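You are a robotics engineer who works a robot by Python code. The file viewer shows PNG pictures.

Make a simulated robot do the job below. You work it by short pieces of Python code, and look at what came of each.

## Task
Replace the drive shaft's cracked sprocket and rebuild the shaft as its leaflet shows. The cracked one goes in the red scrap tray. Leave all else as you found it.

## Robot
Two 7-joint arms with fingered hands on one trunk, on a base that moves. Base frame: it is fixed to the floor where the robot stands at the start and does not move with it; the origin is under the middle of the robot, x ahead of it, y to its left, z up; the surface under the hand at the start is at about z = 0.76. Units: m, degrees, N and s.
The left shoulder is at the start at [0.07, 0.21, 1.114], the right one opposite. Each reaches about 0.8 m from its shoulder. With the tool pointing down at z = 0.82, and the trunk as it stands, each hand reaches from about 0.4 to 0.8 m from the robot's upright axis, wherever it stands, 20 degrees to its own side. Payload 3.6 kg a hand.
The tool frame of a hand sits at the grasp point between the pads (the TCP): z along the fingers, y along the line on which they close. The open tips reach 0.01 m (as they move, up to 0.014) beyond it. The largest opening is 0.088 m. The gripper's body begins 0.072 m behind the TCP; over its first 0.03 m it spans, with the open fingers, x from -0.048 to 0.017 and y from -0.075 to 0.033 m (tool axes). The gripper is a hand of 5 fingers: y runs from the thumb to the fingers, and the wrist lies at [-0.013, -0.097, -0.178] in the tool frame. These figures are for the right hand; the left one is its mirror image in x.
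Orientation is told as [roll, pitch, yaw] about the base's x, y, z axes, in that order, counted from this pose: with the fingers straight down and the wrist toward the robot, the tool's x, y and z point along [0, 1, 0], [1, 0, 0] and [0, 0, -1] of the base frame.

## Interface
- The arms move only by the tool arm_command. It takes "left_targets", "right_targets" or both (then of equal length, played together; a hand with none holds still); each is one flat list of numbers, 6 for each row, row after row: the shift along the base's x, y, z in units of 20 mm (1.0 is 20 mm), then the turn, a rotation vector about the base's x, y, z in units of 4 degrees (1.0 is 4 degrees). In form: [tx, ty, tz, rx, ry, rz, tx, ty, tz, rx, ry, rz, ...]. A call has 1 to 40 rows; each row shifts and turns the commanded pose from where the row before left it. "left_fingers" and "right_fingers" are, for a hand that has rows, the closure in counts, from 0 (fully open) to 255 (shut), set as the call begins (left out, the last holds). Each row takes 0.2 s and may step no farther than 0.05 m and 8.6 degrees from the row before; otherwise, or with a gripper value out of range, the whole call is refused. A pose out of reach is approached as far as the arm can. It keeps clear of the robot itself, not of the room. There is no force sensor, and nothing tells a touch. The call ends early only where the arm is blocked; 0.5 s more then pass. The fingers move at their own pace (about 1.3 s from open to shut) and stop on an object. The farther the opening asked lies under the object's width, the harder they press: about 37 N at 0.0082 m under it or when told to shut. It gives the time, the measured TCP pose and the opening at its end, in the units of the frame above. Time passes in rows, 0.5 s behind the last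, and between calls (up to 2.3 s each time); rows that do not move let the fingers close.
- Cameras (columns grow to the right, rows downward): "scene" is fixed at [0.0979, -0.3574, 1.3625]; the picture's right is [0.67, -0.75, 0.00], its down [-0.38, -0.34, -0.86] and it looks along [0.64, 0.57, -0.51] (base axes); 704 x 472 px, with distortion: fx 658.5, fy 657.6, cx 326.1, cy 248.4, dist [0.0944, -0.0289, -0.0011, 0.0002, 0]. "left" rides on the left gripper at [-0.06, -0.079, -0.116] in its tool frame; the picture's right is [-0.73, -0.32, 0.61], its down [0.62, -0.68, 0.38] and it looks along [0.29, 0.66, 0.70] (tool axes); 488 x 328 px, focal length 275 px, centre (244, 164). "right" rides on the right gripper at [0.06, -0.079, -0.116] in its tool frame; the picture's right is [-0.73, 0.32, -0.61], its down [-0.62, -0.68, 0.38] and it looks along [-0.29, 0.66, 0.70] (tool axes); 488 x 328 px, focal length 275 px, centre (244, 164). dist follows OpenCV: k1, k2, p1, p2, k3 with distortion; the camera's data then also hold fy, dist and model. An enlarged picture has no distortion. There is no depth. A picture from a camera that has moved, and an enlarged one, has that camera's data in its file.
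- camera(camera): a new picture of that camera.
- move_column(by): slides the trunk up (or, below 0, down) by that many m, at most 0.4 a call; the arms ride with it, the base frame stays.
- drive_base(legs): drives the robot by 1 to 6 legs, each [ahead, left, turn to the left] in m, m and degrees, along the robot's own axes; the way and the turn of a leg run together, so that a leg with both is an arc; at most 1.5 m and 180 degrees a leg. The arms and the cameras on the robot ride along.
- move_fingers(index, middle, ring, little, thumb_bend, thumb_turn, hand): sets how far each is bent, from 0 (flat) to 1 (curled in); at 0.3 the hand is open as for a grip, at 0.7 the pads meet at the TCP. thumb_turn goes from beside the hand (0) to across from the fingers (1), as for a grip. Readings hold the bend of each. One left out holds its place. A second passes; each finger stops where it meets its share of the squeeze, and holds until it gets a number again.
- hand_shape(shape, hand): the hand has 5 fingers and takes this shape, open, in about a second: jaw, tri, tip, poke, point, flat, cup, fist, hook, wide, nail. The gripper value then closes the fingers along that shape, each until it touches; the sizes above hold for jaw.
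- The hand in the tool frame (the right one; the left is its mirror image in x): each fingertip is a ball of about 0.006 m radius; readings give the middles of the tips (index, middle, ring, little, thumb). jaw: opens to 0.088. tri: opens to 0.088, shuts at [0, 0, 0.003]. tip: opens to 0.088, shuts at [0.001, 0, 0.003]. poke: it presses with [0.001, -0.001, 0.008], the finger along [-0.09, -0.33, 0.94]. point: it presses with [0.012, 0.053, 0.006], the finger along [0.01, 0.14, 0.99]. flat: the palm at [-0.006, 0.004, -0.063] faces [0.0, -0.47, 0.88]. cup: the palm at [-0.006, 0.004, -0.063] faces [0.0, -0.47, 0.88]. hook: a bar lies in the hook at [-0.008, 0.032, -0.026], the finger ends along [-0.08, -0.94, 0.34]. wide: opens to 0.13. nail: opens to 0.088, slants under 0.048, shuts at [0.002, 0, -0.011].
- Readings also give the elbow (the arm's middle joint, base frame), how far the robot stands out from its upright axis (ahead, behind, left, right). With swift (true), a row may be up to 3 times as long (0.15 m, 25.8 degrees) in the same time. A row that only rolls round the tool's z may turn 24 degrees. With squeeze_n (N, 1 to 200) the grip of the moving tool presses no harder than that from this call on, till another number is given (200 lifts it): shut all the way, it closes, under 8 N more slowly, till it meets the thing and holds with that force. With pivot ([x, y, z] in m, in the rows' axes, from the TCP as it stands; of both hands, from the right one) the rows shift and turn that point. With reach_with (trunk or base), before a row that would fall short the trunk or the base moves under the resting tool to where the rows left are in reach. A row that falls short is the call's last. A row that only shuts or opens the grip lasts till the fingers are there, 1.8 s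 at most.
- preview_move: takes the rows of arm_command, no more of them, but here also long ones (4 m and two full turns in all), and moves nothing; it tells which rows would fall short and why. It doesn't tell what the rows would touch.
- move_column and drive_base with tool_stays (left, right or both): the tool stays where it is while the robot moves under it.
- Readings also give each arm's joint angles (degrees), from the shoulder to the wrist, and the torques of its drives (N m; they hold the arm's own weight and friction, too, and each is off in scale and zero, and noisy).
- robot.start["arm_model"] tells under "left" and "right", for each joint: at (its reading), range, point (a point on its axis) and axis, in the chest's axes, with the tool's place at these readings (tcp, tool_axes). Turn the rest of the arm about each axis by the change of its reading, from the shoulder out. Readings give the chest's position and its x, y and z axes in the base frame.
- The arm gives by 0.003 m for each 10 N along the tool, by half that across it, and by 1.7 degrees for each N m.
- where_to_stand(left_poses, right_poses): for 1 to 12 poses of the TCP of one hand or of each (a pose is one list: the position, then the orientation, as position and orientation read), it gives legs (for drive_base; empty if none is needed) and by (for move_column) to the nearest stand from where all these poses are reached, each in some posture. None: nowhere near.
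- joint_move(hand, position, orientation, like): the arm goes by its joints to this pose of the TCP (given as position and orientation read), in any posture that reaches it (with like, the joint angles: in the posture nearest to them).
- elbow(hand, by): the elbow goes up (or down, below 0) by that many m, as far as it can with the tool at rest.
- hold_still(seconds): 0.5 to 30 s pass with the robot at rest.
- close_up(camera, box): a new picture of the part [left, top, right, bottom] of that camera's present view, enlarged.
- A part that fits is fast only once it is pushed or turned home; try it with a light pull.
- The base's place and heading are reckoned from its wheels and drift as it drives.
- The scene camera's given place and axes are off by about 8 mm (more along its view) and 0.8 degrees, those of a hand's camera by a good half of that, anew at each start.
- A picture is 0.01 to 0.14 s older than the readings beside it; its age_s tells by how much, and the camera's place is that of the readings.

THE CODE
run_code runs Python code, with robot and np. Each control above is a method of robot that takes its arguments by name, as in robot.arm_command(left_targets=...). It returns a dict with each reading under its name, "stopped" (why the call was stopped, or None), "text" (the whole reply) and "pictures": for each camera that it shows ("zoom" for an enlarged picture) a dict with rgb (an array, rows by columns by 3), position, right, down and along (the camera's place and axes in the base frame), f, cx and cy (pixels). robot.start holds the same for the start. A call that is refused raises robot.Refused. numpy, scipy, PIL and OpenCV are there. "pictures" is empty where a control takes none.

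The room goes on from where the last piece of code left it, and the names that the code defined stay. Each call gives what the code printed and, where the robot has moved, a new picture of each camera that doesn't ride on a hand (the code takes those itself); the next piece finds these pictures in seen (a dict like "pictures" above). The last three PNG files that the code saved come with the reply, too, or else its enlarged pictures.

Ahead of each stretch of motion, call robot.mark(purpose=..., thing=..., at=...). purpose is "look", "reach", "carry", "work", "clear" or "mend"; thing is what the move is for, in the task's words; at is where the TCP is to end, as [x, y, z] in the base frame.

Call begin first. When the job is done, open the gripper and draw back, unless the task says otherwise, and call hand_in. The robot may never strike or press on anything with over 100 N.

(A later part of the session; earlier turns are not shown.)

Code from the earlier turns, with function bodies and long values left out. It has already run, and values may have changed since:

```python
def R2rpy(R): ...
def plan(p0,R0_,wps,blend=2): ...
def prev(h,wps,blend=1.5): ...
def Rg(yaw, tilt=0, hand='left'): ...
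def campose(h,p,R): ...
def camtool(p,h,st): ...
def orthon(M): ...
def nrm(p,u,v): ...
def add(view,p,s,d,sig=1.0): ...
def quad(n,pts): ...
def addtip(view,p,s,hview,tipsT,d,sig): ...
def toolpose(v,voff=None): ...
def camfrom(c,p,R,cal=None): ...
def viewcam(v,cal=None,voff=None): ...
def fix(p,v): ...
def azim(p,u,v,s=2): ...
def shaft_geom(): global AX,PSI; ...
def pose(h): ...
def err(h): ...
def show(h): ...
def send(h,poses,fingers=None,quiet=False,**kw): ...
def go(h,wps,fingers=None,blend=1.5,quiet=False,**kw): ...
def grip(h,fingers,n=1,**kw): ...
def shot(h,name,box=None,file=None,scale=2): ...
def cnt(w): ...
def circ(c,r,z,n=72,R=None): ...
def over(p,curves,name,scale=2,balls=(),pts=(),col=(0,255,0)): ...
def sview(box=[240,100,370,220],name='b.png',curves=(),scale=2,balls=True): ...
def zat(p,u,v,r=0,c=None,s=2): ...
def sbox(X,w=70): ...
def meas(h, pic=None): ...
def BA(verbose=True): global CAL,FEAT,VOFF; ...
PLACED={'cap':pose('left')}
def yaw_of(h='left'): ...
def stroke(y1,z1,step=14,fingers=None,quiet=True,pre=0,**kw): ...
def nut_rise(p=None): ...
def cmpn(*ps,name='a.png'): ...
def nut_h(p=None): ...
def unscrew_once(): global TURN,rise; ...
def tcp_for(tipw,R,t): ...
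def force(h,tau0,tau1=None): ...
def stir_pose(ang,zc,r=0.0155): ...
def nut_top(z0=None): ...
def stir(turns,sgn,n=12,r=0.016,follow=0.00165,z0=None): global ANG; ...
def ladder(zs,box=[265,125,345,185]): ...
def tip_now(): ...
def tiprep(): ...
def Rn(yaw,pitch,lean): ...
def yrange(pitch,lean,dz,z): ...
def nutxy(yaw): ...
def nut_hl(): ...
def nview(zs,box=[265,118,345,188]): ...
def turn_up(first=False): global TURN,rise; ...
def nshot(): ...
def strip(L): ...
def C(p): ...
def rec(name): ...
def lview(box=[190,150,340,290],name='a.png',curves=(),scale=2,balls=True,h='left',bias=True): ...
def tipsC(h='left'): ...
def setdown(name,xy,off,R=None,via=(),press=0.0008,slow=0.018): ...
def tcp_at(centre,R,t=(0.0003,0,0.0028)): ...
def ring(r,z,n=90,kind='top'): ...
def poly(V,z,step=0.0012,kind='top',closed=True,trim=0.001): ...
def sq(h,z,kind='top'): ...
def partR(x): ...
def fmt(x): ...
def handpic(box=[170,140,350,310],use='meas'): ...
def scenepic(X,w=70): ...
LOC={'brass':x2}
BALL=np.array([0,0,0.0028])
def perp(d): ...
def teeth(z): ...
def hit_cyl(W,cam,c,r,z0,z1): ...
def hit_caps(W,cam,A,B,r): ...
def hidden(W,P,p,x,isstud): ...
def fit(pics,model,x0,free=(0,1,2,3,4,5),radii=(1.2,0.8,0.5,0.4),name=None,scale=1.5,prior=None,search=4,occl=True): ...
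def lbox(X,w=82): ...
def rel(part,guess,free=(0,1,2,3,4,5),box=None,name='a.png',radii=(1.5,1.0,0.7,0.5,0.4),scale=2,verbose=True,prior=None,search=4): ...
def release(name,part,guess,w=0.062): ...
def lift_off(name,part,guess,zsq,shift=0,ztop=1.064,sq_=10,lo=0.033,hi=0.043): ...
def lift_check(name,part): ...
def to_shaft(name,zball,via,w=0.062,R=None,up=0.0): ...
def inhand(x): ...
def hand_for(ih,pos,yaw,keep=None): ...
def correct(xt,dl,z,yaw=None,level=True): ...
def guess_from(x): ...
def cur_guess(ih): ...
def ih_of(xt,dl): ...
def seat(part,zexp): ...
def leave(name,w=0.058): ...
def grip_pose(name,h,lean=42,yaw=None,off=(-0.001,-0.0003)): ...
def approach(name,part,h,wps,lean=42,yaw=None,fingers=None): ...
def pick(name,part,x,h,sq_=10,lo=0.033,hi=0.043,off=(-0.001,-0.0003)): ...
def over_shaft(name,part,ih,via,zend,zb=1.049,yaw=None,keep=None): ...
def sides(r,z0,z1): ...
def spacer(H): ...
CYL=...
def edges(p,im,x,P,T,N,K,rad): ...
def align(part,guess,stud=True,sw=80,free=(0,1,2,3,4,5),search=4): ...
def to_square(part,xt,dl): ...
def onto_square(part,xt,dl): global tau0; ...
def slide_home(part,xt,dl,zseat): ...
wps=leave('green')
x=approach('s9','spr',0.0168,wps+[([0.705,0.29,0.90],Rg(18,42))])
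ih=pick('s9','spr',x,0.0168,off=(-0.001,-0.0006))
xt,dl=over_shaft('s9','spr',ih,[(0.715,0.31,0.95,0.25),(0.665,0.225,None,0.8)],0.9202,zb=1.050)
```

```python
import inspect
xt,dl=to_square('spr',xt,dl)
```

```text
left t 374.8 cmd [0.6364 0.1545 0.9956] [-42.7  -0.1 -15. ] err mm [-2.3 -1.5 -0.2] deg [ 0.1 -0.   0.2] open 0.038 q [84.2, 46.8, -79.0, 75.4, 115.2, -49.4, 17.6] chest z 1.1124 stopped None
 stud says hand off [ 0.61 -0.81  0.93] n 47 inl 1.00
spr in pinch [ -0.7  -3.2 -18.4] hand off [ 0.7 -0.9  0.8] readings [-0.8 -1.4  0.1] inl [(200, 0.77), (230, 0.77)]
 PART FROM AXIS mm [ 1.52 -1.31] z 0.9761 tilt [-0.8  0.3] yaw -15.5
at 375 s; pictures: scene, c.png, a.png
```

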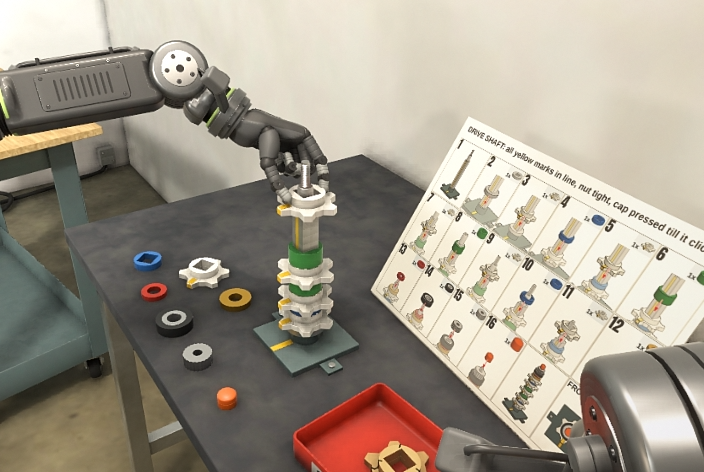

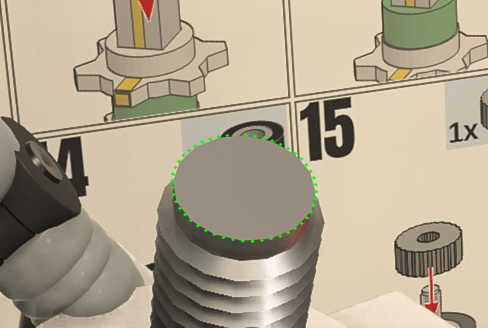

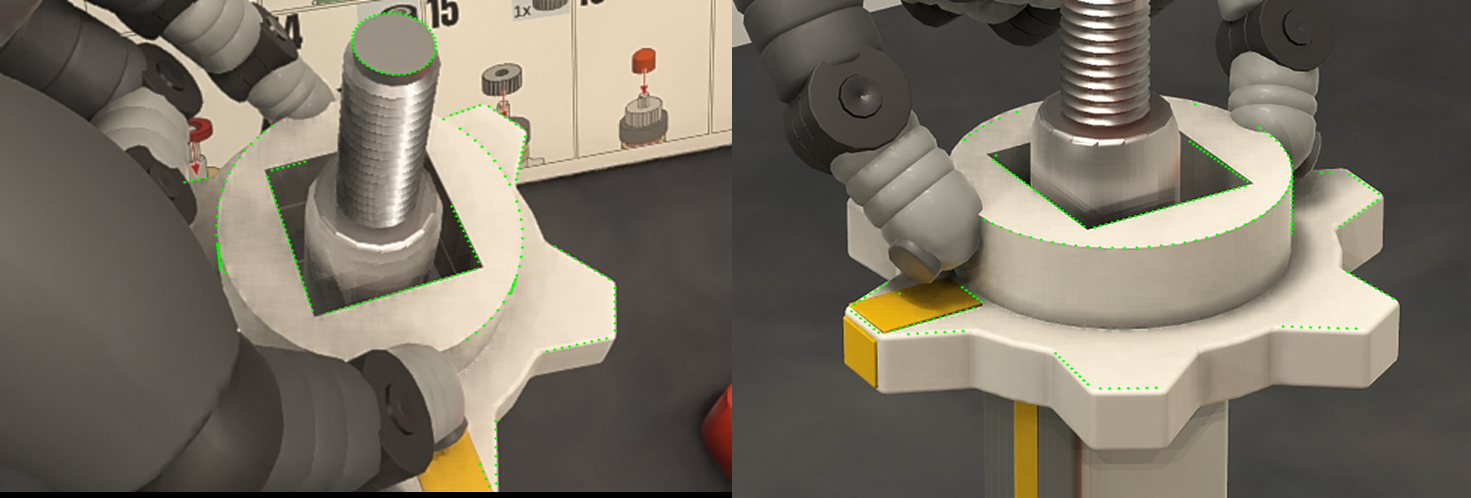

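```python
xt,dl=onto_square('spr',xt,dl)
```

```text
left t 376.3 cmd [0.6348 0.1555 0.9856] [-41.9  -0.2 -14.8] err mm [-2.2 -1.4  0.7] deg [-0.3  0.  -0.1] open 0.0382 q [83.2, 47.1, -79.0, 76.0, 114.6, -48.5, 17.1] chest z 1.1124 stopped None
force [ 0.8 -0.1 -0.3]
 stud says hand off [ 1.16 -0.67  1.42] n 42 inl 0.88
spr in pinch [ -1.1  -3.2 -17.8] hand off [ 1.4 -0.9  1.2] readings [ 0.4 -0.5  0.8] inl [(200, 0.76), (244, 0.82)]
 PART FROM AXIS mm [ 0.29 -0.07] z 0.9669 tilt [-0.2  0.4] yaw -14.9
at 376 s; pictures: scene, c.png, a.png
```

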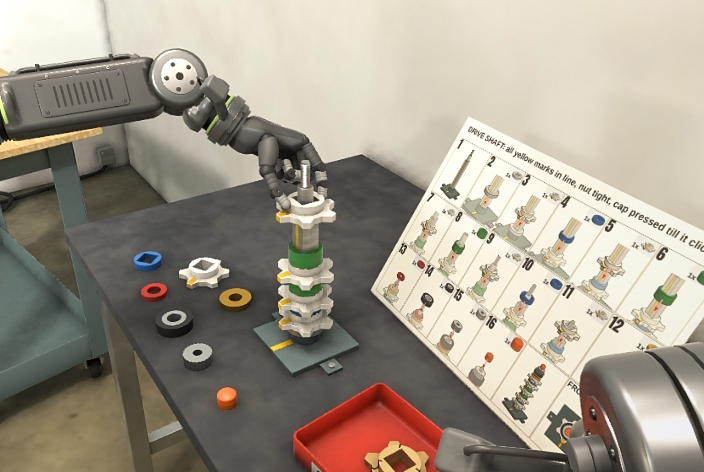

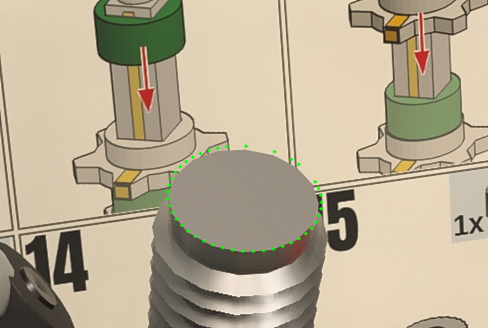

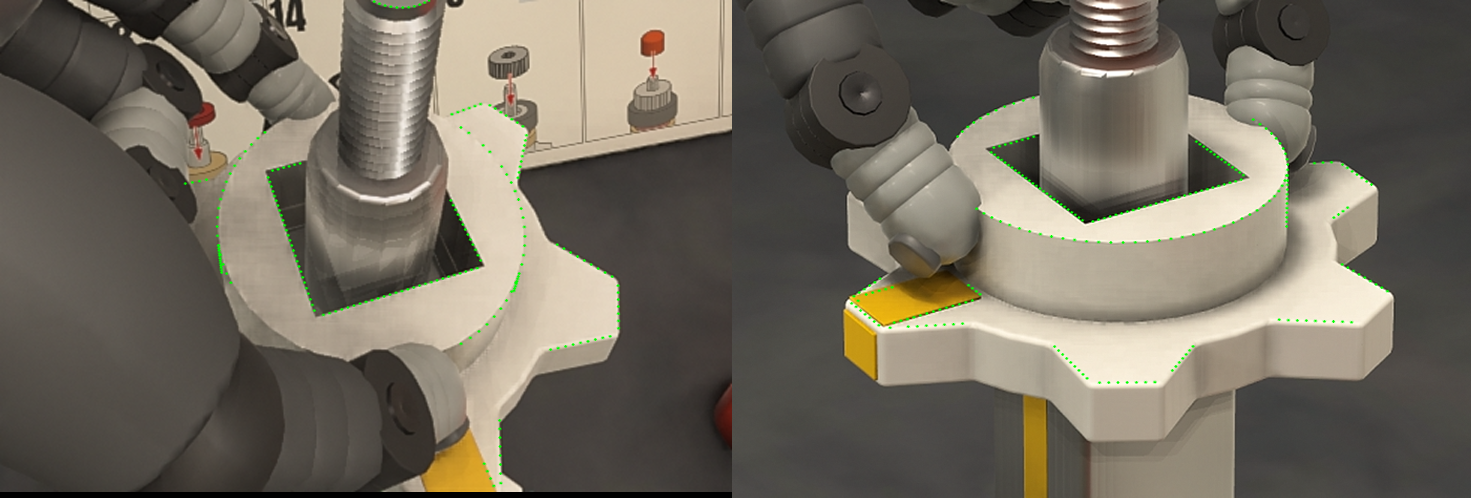

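```python
xs=slide_home('spr',xt,dl,0.9202)
print(LOC)
```

```text
left t 378.6 cmd [0.6346 0.1556 0.9389] [-41.9  -0.2 -14.8] err mm [-3.  -0.4  1. ] deg [-0.3  0.  -0.1] open 0.0382 q [78.7, 46.8, -80.6, 75.1, 116.1, -44.0, 12.4] chest z 1.1124 stopped None
force [-0.2  0.1 -0.6]
seat: height over expected -0.23 mm xyz [0.6312 0.1503 0.92  ] tilt [0. 0.] yaw -14.5 n 175 inl 0.63
{'brass': array([0.6258, 0.2912, 0.7609, 0.    , 0.    , 0.    ]), 's11': array([ 0.6392,  0.3827,  0.7606, -0.0006,  0.0061,  0.2527]), 'blue': array([ 0.6008,  0.4777,  0.7602, -0.0013, -0.0068,  0.4225]), 's9': array([0.7261, 0.3203, 0.7612, 0.003 , 0.0037, 0.5466]), 'green': array([ 0.6834,  0.4589,  0.7599, -0.0012,  0.0112,  0.6162]), 's7': array([ 0.5296, -0.0843,  0.7652,  0.0016, -0.0002, -0.2759])}
at 379 s; pictures: scene, b.png
```

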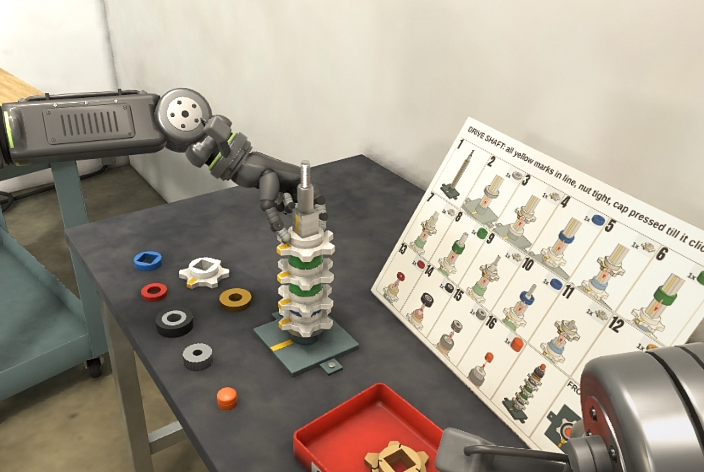

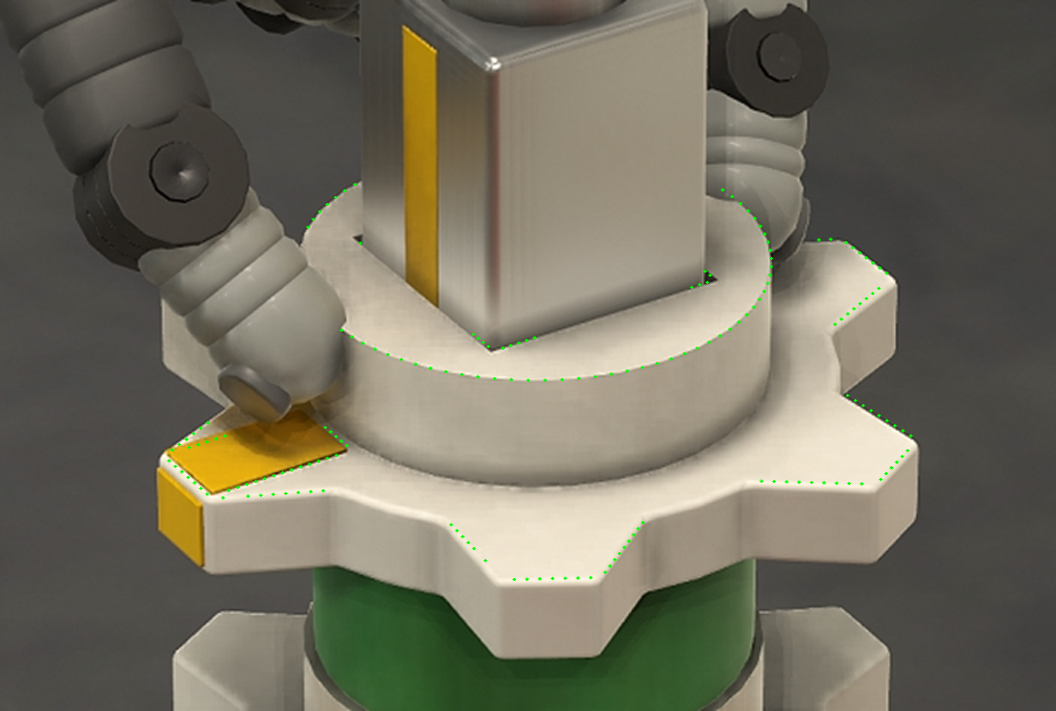

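```python
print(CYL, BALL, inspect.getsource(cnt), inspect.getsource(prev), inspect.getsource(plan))
P,R=grip_pose('blue',0.008);print(P,R2rpy(R))
print(PLACED)
```

```text
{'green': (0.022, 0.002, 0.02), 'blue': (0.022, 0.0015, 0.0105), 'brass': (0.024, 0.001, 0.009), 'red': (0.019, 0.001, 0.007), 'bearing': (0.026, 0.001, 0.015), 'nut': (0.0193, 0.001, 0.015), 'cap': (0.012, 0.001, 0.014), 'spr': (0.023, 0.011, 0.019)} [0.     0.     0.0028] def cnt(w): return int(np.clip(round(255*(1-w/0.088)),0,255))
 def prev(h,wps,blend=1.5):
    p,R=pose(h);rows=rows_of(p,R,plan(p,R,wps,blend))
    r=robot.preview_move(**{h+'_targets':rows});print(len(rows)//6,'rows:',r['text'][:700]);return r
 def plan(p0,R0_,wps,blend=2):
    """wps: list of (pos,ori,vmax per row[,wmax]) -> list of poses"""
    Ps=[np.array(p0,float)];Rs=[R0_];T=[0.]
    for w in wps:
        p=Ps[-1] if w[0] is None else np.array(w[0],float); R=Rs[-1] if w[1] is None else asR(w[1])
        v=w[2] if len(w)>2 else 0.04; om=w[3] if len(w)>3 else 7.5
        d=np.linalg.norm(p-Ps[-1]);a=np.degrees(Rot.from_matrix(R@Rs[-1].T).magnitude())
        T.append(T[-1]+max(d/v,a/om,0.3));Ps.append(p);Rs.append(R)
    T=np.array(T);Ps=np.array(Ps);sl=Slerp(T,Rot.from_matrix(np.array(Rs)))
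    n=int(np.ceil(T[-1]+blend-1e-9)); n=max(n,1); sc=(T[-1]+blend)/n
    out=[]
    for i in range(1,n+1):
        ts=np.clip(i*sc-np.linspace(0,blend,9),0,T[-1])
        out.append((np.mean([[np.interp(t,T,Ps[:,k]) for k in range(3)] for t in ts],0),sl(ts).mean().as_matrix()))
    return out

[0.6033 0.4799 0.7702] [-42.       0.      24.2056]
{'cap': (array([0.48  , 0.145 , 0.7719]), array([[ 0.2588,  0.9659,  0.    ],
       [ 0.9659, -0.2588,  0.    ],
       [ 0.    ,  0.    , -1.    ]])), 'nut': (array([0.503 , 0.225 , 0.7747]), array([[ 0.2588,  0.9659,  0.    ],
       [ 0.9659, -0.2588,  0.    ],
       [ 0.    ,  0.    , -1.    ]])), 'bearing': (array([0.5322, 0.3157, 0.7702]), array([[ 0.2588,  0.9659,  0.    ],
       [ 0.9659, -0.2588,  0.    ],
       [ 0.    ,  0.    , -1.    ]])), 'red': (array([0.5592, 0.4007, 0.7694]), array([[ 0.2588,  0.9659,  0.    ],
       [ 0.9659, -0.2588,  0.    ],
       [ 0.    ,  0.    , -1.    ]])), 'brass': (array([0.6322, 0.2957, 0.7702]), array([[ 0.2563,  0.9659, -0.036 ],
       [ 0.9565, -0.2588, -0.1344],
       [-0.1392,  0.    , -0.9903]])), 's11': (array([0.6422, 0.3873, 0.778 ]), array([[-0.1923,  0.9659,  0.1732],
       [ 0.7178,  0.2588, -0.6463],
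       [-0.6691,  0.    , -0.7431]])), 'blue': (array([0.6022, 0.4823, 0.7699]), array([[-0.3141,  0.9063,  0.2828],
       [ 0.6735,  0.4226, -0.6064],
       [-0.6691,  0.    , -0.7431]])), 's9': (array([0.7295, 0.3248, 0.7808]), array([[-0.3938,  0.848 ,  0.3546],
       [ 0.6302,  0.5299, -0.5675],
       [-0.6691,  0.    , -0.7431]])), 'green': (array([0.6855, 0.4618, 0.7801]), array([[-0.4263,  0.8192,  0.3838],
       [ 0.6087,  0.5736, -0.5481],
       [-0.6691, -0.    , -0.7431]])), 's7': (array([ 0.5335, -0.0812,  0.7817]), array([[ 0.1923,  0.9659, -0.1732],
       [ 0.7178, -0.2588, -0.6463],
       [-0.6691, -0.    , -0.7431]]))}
at 379 s; pictures: none, as the robot has not moved
```

```python
wps=leave('s9')
x=approach('blue','blue',0.008,wps+[([0.615,0.38,0.92],Rg(10,42))])
sview(sbox(LOC['blue'][:3]+[0,0,0.02],110) if False else [100,180,260,320],scale=1.3);
```

```text
left t 384.1 cmd [0.6033 0.4799 0.7882] [-42.    0.   24.2] err mm [-3.1  0.6 -0.5] deg [-0.1 -0.2  0.1] open 0.0609 q [50.6, 64.5, -68.7, 55.3, 138.2, -29.0, -11.0] chest z 1.1112 stopped None
blue from pinch (along,left,up) mm [ -2.52  -0.08 -26.83] tilt(about along,left) [0. 0.] yaw 25.2 n 150 inl 0.98
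xyz [0.5993 0.4772 0.7594] tilt [0. 0.] yaw 25.2 was xyz [0.6008 0.4777 0.7602] tilt [-0.1 -0.4] yaw 24.2
at 384 s; pictures: scene, a.png, b.png
```

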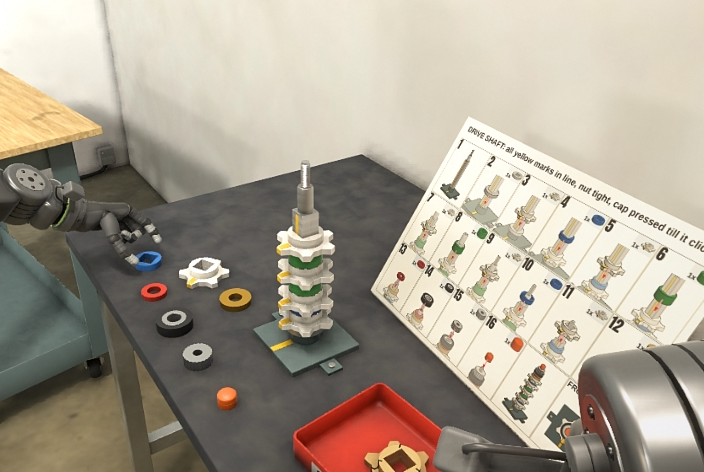

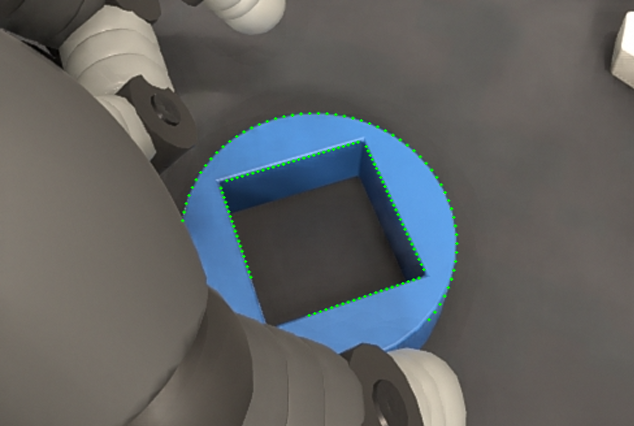

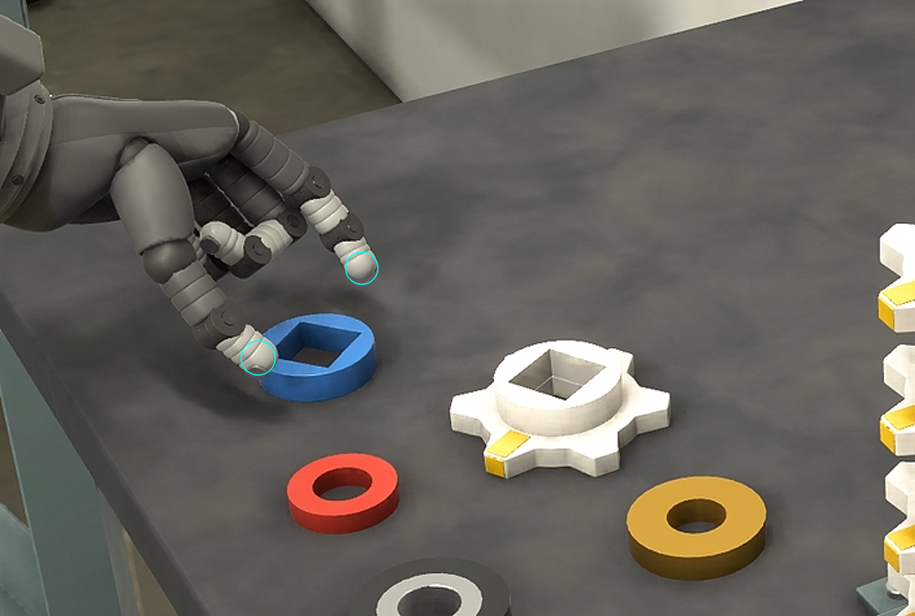

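```python
ih=pick('blue','blue',x,0.0082,10,0.030,0.043)
sview([100,200,220,310],scale=1.3);
```

```text
left t 387.5 cmd [0.6019 0.4794 0.7696] [-42.    0.   24.2] err mm [-2.   1.3  0.1] deg [ 0.  -0.1  0.1] open 0.0386 q [48.0, 62.3, -66.5, 52.4, 139.7, -29.2, -14.5] chest z 1.1112 stopped None
blue from pinch (along,left,up) mm [-0.44  0.63 -8.41] tilt(about along,left) [0. 0.] yaw 27.2 n 152 inl 0.98
at 388 s; pictures: scene, c.png, b.png
```

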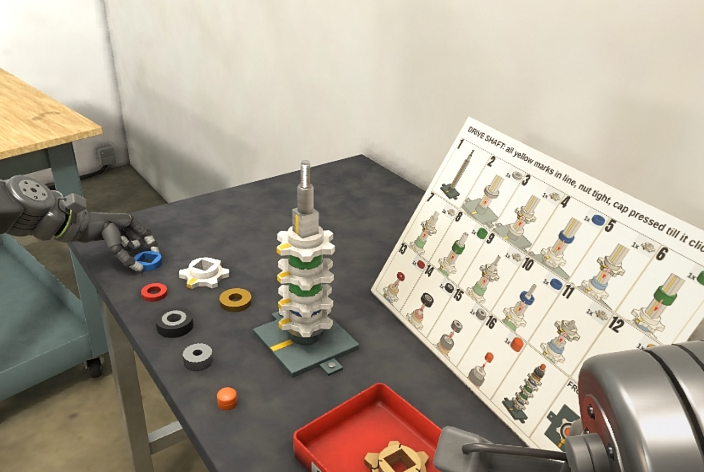

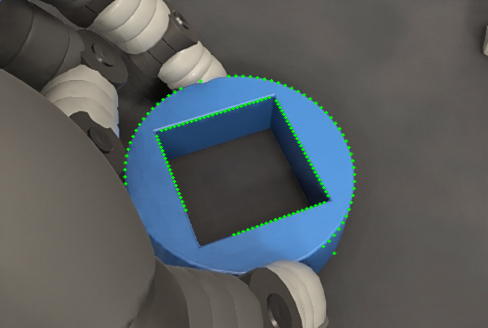

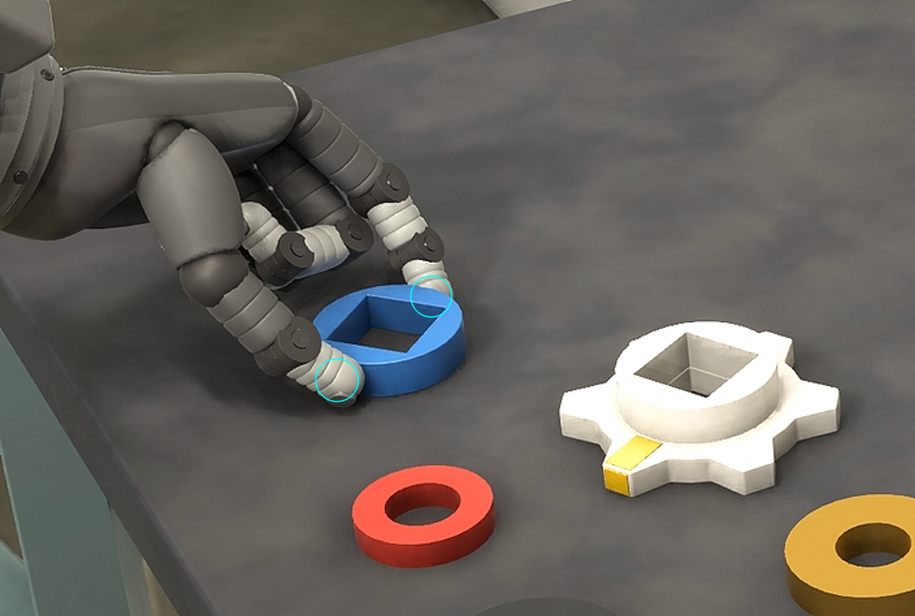

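```python
xt,dl=over_shaft('blue','blue',ih,[(0.615,0.37,0.98,0.45),(0.63,0.235,None,0.9)],0.9403)
```

```text
left t 391.8 cmd [0.6344 0.1512 1.0594] [-42.    0.  -18.3] err mm [-2.3 -1.   0.2] deg [-0.2 -0.3 -0. ] open 0.0386 q [90.7, 44.3, -76.5, 71.2, 117.2, -58.5, 17.3] chest z 1.1104 stopped None
blue in pinch [-0.1  0.7 -8.5] hand off [ 0.9 -0.1  1.2] readings [-0.6 -1.1  0.5] inl [(172, 0.79), (223, 0.84)]
 PART FROM AXIS mm [ 1.25 -0.17] z 1.0501 tilt [ 0.1 -0.3] yaw -14.5
at 392 s; pictures: scene, a.png
```

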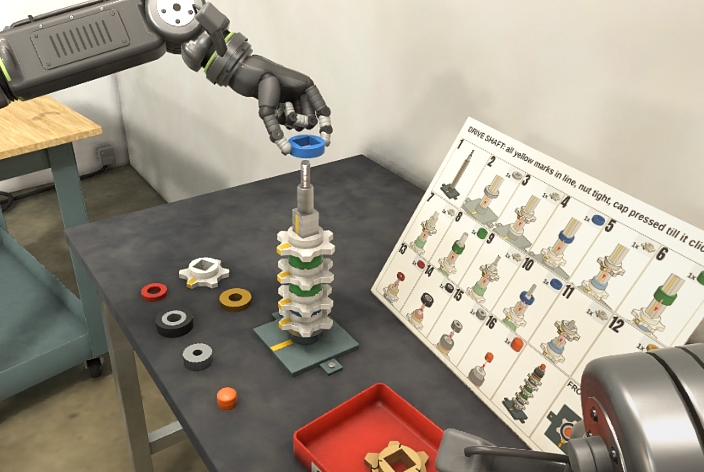

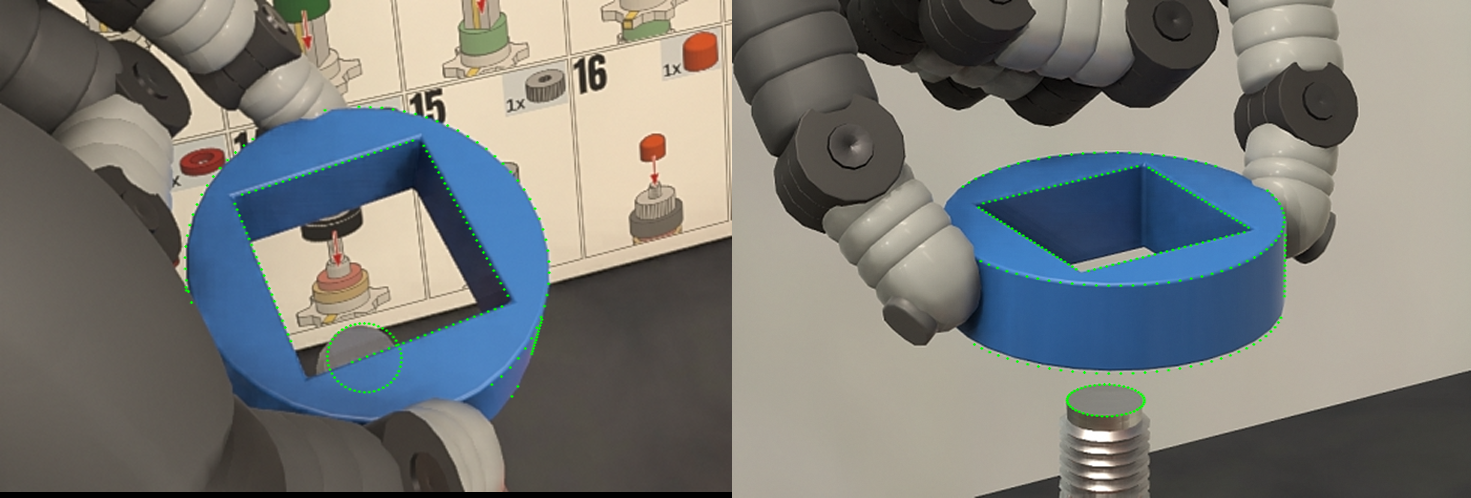

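```python
xt,dl=to_square('blue',xt,dl)
```

```text
left t 394.2 cmd [0.6332 0.1513 0.9858] [-42.2   0.3 -19. ] err mm [-2.8 -1.1  0.2] deg [ 0.1 -0.2  0.2] open 0.0385 q [82.2, 44.9, -76.7, 72.5, 116.6, -52.7, 12.1] chest z 1.1118 stopped None
 stud says hand off [ 1.26 -0.86  1.56] n 47 inl 0.83
blue in pinch [-0.1  1.  -8.6] hand off [ 1.6 -1.2  1.2] readings [ 0.9 -1.6  0.5] inl [(136, 0.76), (173, 0.88)]
 PART FROM AXIS mm [ 0.86 -0.72] z 0.9763 tilt [ 0.6 -0.8] yaw -15.5
at 394 s; pictures: scene, c.png, a.png
```

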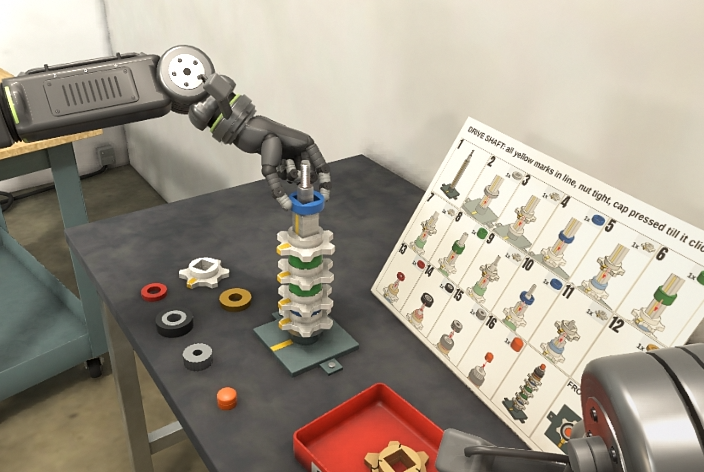

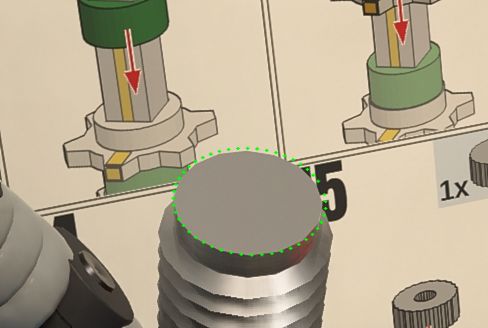

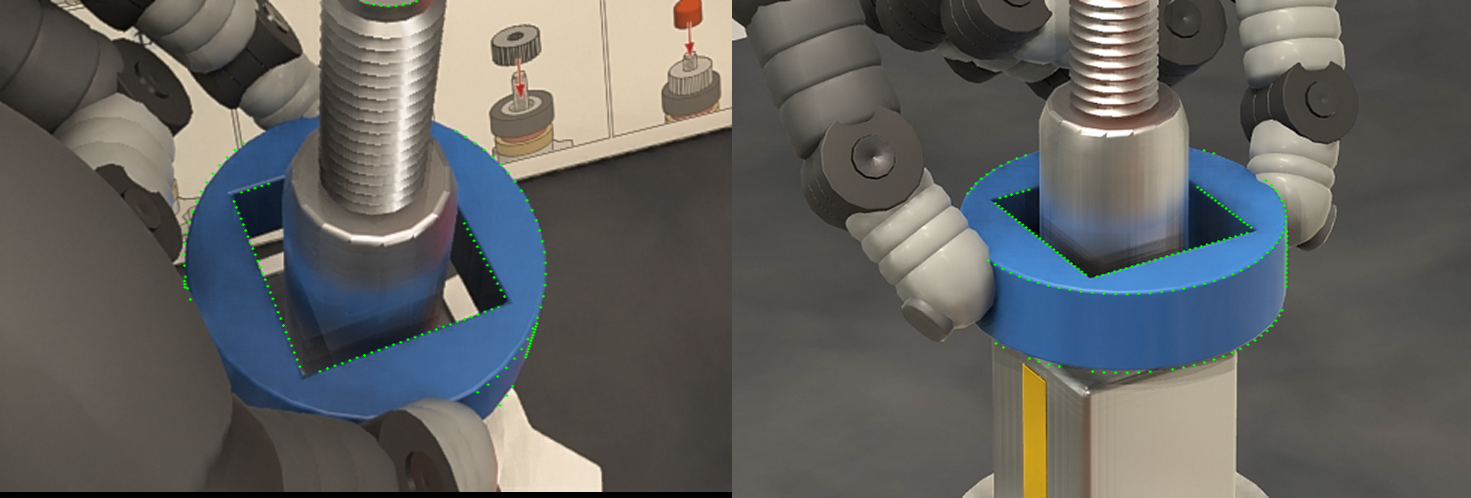

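```python
xt,dl=onto_square('blue',xt,dl)
```

```text
left t 395.5 cmd [0.6325 0.1521 0.9754] [-42.9   0.9 -18.8] err mm [-1.6 -0.   0.9] deg [ 0.1 -0.2  0. ] open 0.0385 q [80.7, 44.9, -76.2, 71.8, 117.5, -52.7, 11.0] chest z 1.1118 stopped None
force [ 0.7  0.1 -0.5]
 stud says hand off [ 1.79 -0.36  1.83] n 41 inl 0.90
blue in pinch [ 0.1  0.7 -9.1] hand off [ 1.5 -0.2  2. ] readings [ 1.  -0.5  0.8] inl [(130, 0.84), (170, 0.86)]
 PART FROM AXIS mm [0.09 0.69] z 0.9664 tilt [-1.   0.4] yaw -15.6
at 395 s; pictures: scene, c.png, a.png
```

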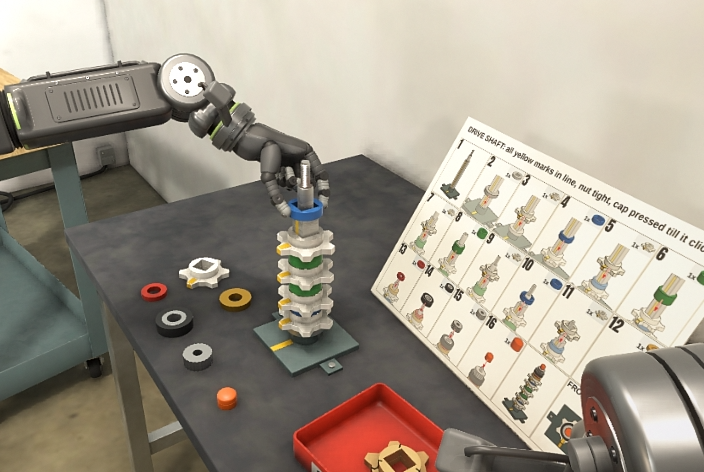

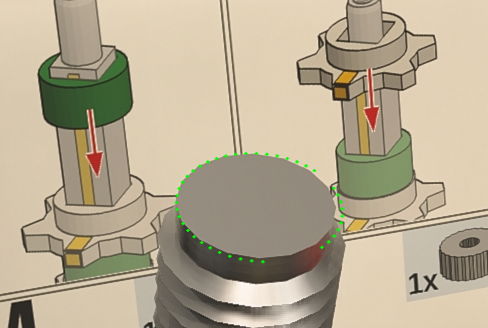

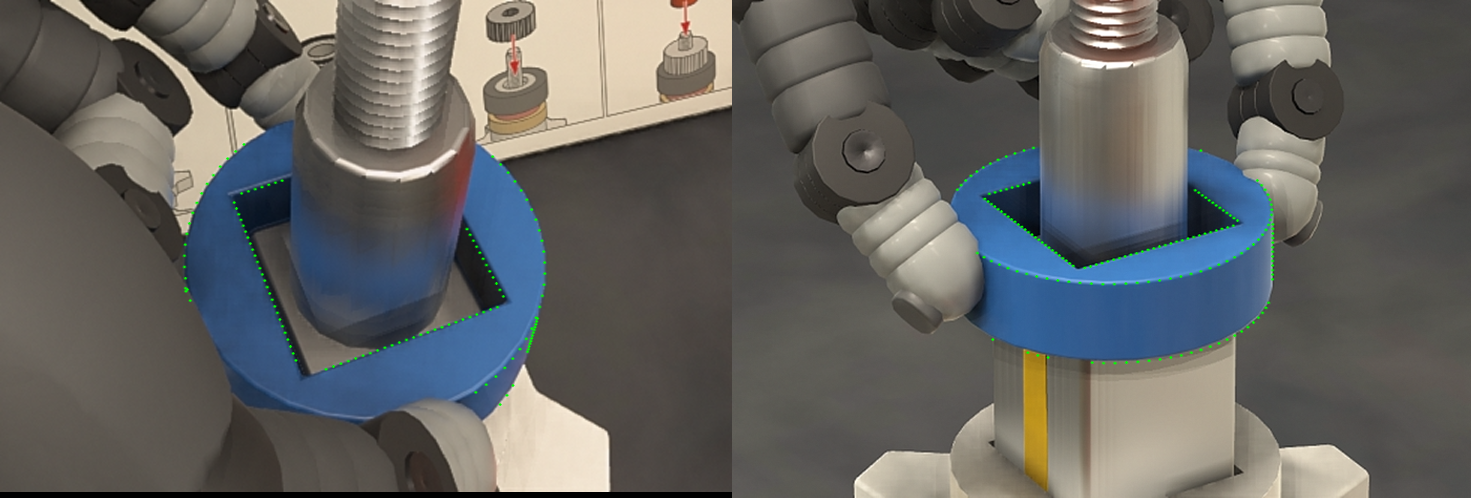

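```python
xs=slide_home('blue',xt,dl,0.9398)
```

```text
left t 397.3 cmd [0.6324 0.1516 0.9488] [-42.9   0.9 -18.8] err mm [-2.5 -1.2  0.2] deg [-0.1 -0.1  0. ] open 0.0384 q [77.4, 44.6, -75.7, 71.5, 117.2, -50.7, 8.8] chest z 1.1118 stopped None
force [-0.2  0.9 -1.4]
seat: height over expected -0.43 mm xyz [0.6309 0.1504 0.9394] tilt [0. 0.] yaw -15.6 n 99 inl 0.81
at 397 s; pictures: scene, b.png
```

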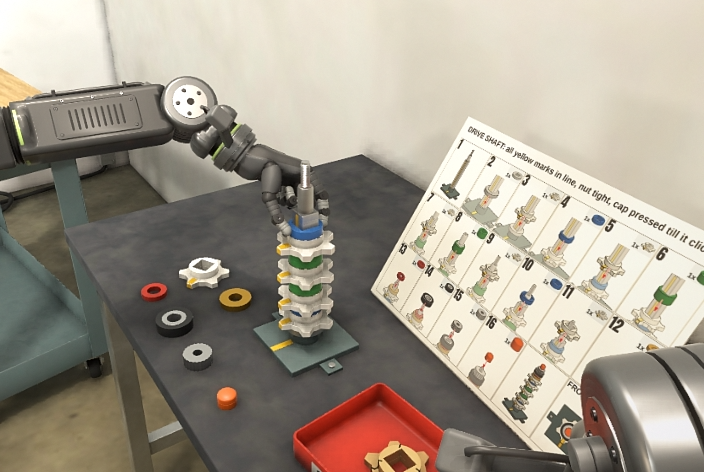

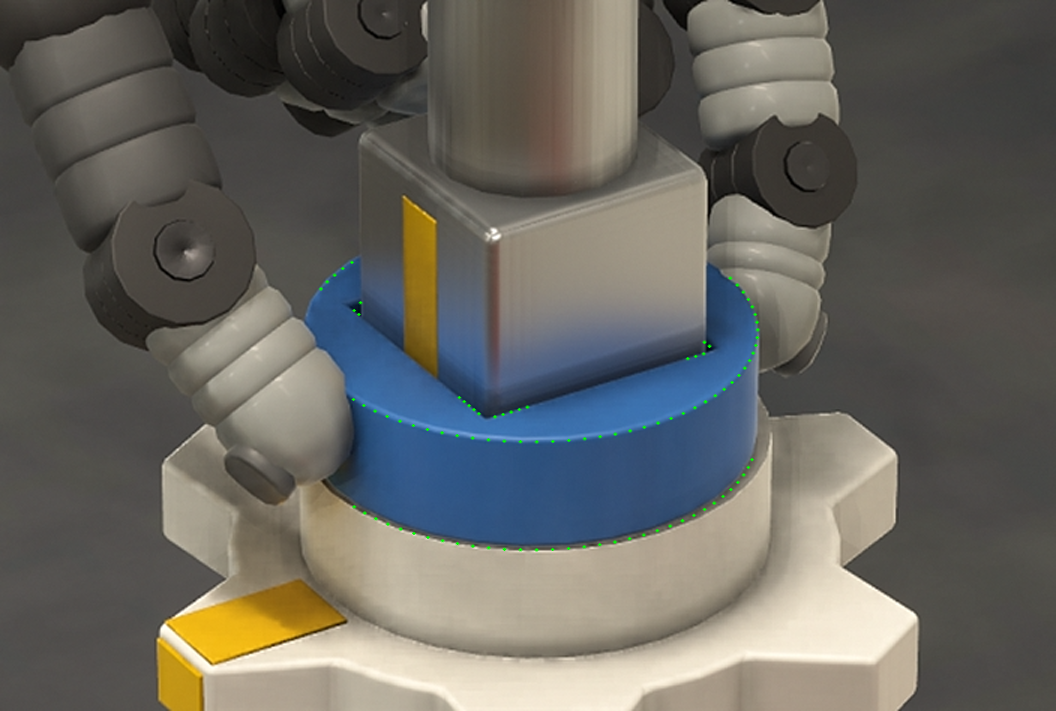

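```python
wps=leave('blue')
x=approach('s11','spr',0.0168,wps+[([0.64,0.32,0.93],Rg(3,42))])
sview([130,200,260,320],scale=1.3);
```

```text
left t 402.8 cmd [0.6421 0.3848 0.7974] [-42.    0.   14.5] err mm [-2.  -0.4 -0.1] deg [-0.1 -0.   0. ] open 0.0562 q [57.7, 56.9, -72.2, 57.4, 127.6, -31.0, -3.7] chest z 1.1078 stopped None
spr from pinch (along,left,up) mm [ -1.25   0.26 -33.73] tilt(about along,left) [0. 0.] yaw 14.5 n 228 inl 0.81
xyz [0.6388 0.3832 0.7617] tilt [0. 0.] yaw 14.5 was xyz [0.6392 0.3827 0.7606] tilt [-0.   0.3] yaw 14.5
at 403 s; pictures: scene, a.png, b.png
```

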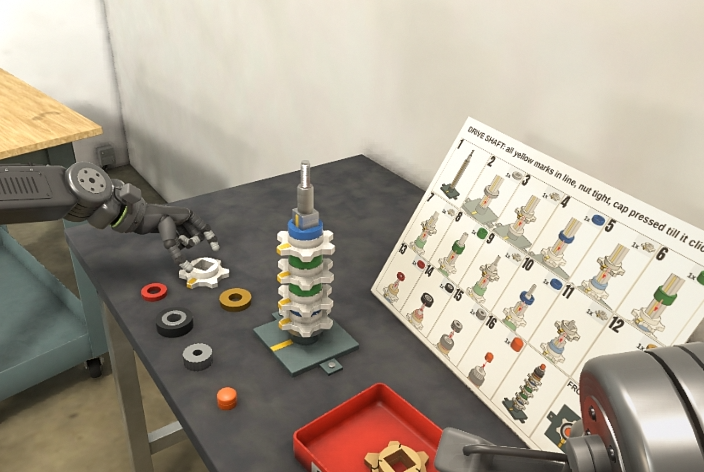

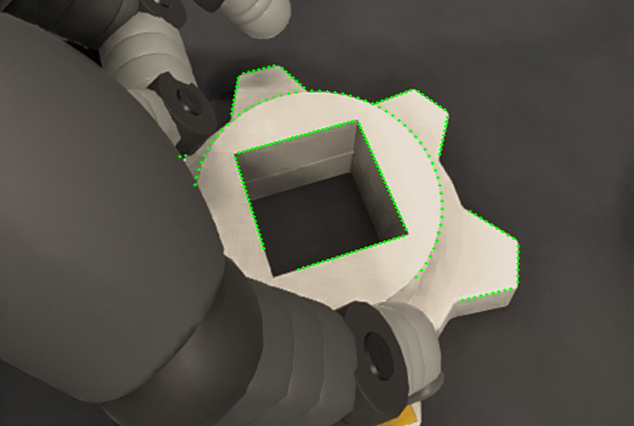

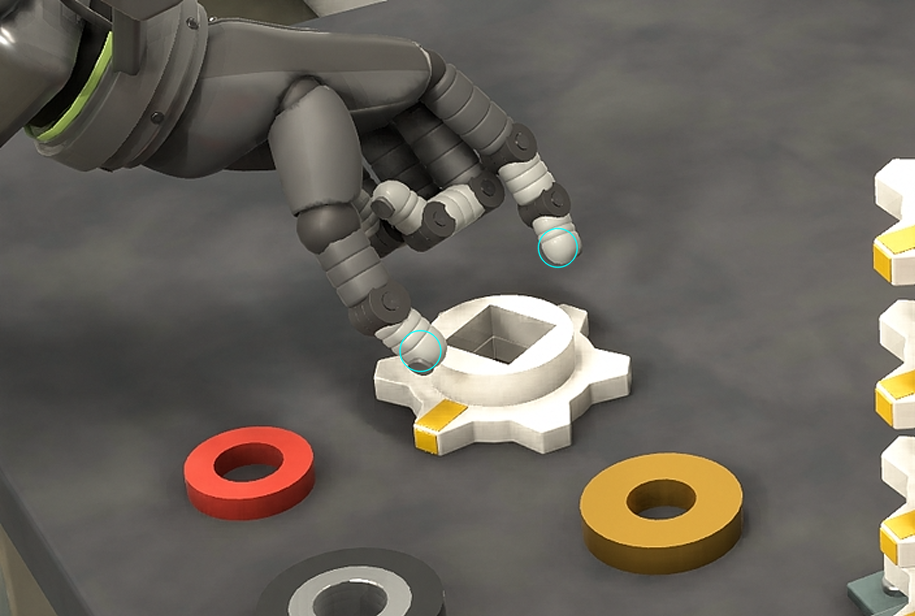

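```python
ih=pick('s11','spr',x,0.0168,10,0.033,0.043)
sview([160,220,250,300],scale=1.3);
```

```text
left t 405.6 cmd [0.6418 0.3853 0.7805] [-42.    0.   14.5] err mm [-2.4 -0.   1.2] deg [-0.1 -0.  -0.1] open 0.0402 q [55.4, 55.3, -70.4, 54.9, 128.9, -31.0, -6.9] chest z 1.1078 stopped None
spr from pinch (along,left,up) mm [ -1.14  -0.01 -18.37] tilt(about along,left) [0. 0.] yaw 15.3 n 210 inl 0.84
at 406 s; pictures: scene, c.png, b.png
```

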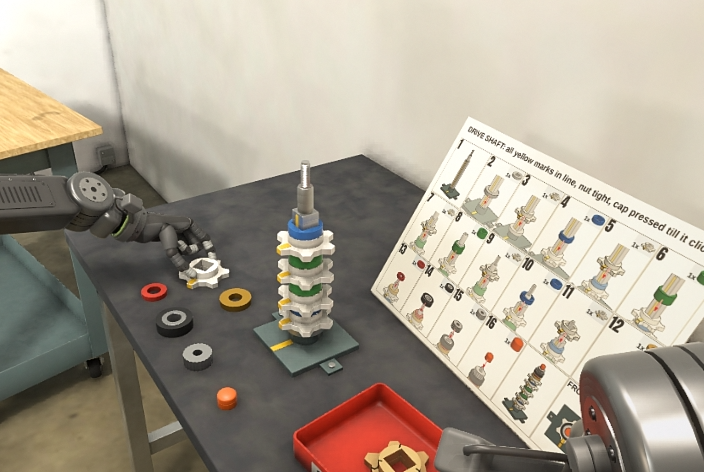

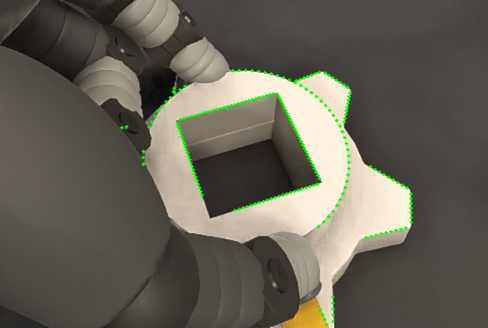

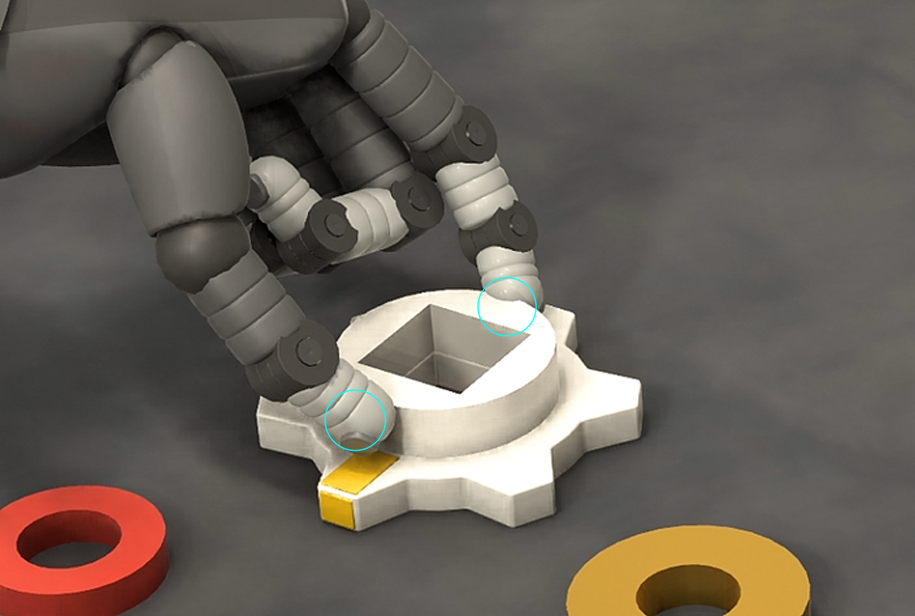

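```python
xt,dl=over_shaft('s11','spr',ih,[(0.64,0.33,0.97,0.45),(0.636,0.245,None,0.9)],0.9529)
```

```text
left t 409.8 cmd [0.6352 0.1516 1.0694] [-42.    0.  -16.1] err mm [-1.5 -2.5 -0.1] deg [-0.2 -0.2  0.2] open 0.0391 q [91.0, 44.7, -75.7, 72.6, 114.4, -57.9, 21.4] chest z 1.1135 stopped None
spr in pinch [ -0.7  -1.3 -19. ] hand off [ 1.4 -1.   2. ] readings [ 1.  -1.7  0.2] inl [(241, 0.68), (271, 0.84)]
 PART FROM AXIS mm [ 1.52 -2.38] z 1.0503 tilt [ 0.1 -0. ] yaw -16.4
at 410 s; pictures: scene, a.png
```

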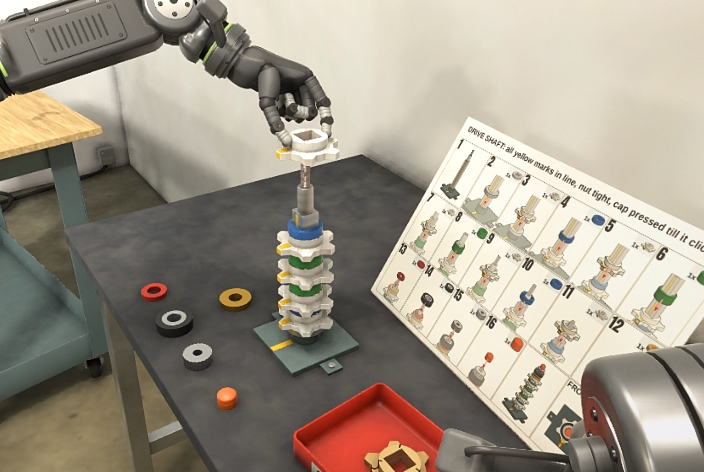

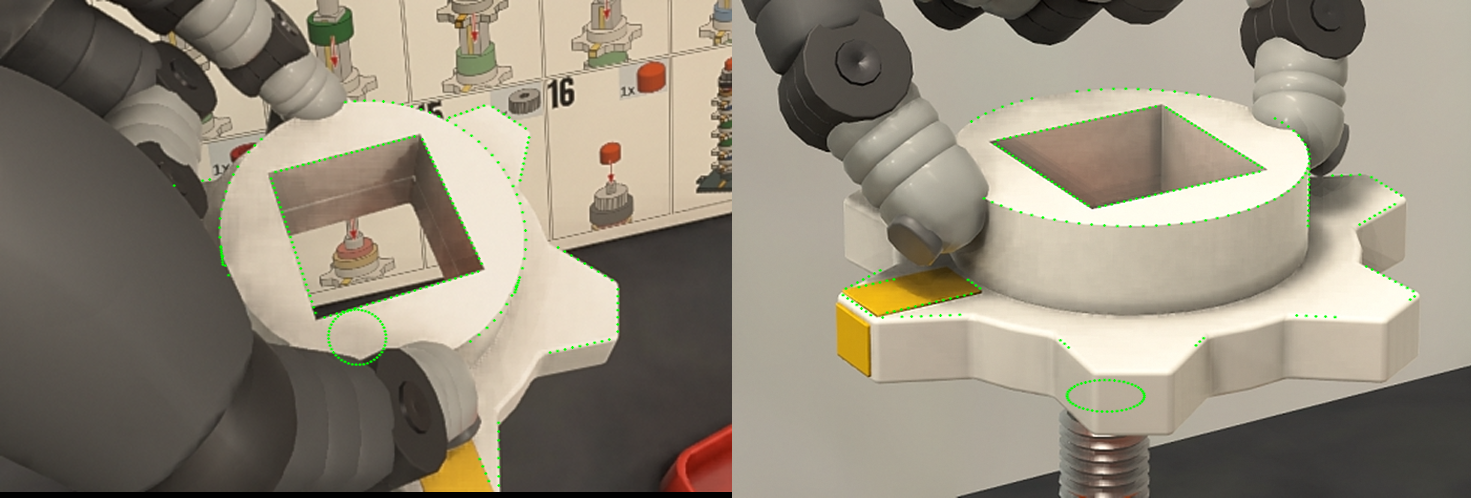

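```python
xt,dl=to_square('spr',xt,dl)
```

```text
left t 412.0 cmd [0.6336 0.1541 0.9955] [-42.1  -0.  -15.1] err mm [-3.9 -0.5  1. ] deg [-0.  -0.1  0.1] open 0.0391 q [83.3, 47.2, -77.6, 76.4, 113.6, -49.9, 18.3] chest z 1.1135 stopped None
 stud says hand off [ 1.23 -0.23  1.03] n 46 inl 0.93
spr in pinch [ -0.7  -1.4 -19.3] hand off [ 1.  -0.   1.3] readings [-0.8 -0.2  1.1] inl [(186, 0.8), (242, 0.69)]
 PART FROM AXIS mm [-0.43  0.91] z 0.9756 tilt [-0.4  0.4] yaw -15.3
at 412 s; pictures: scene, c.png, a.png
```

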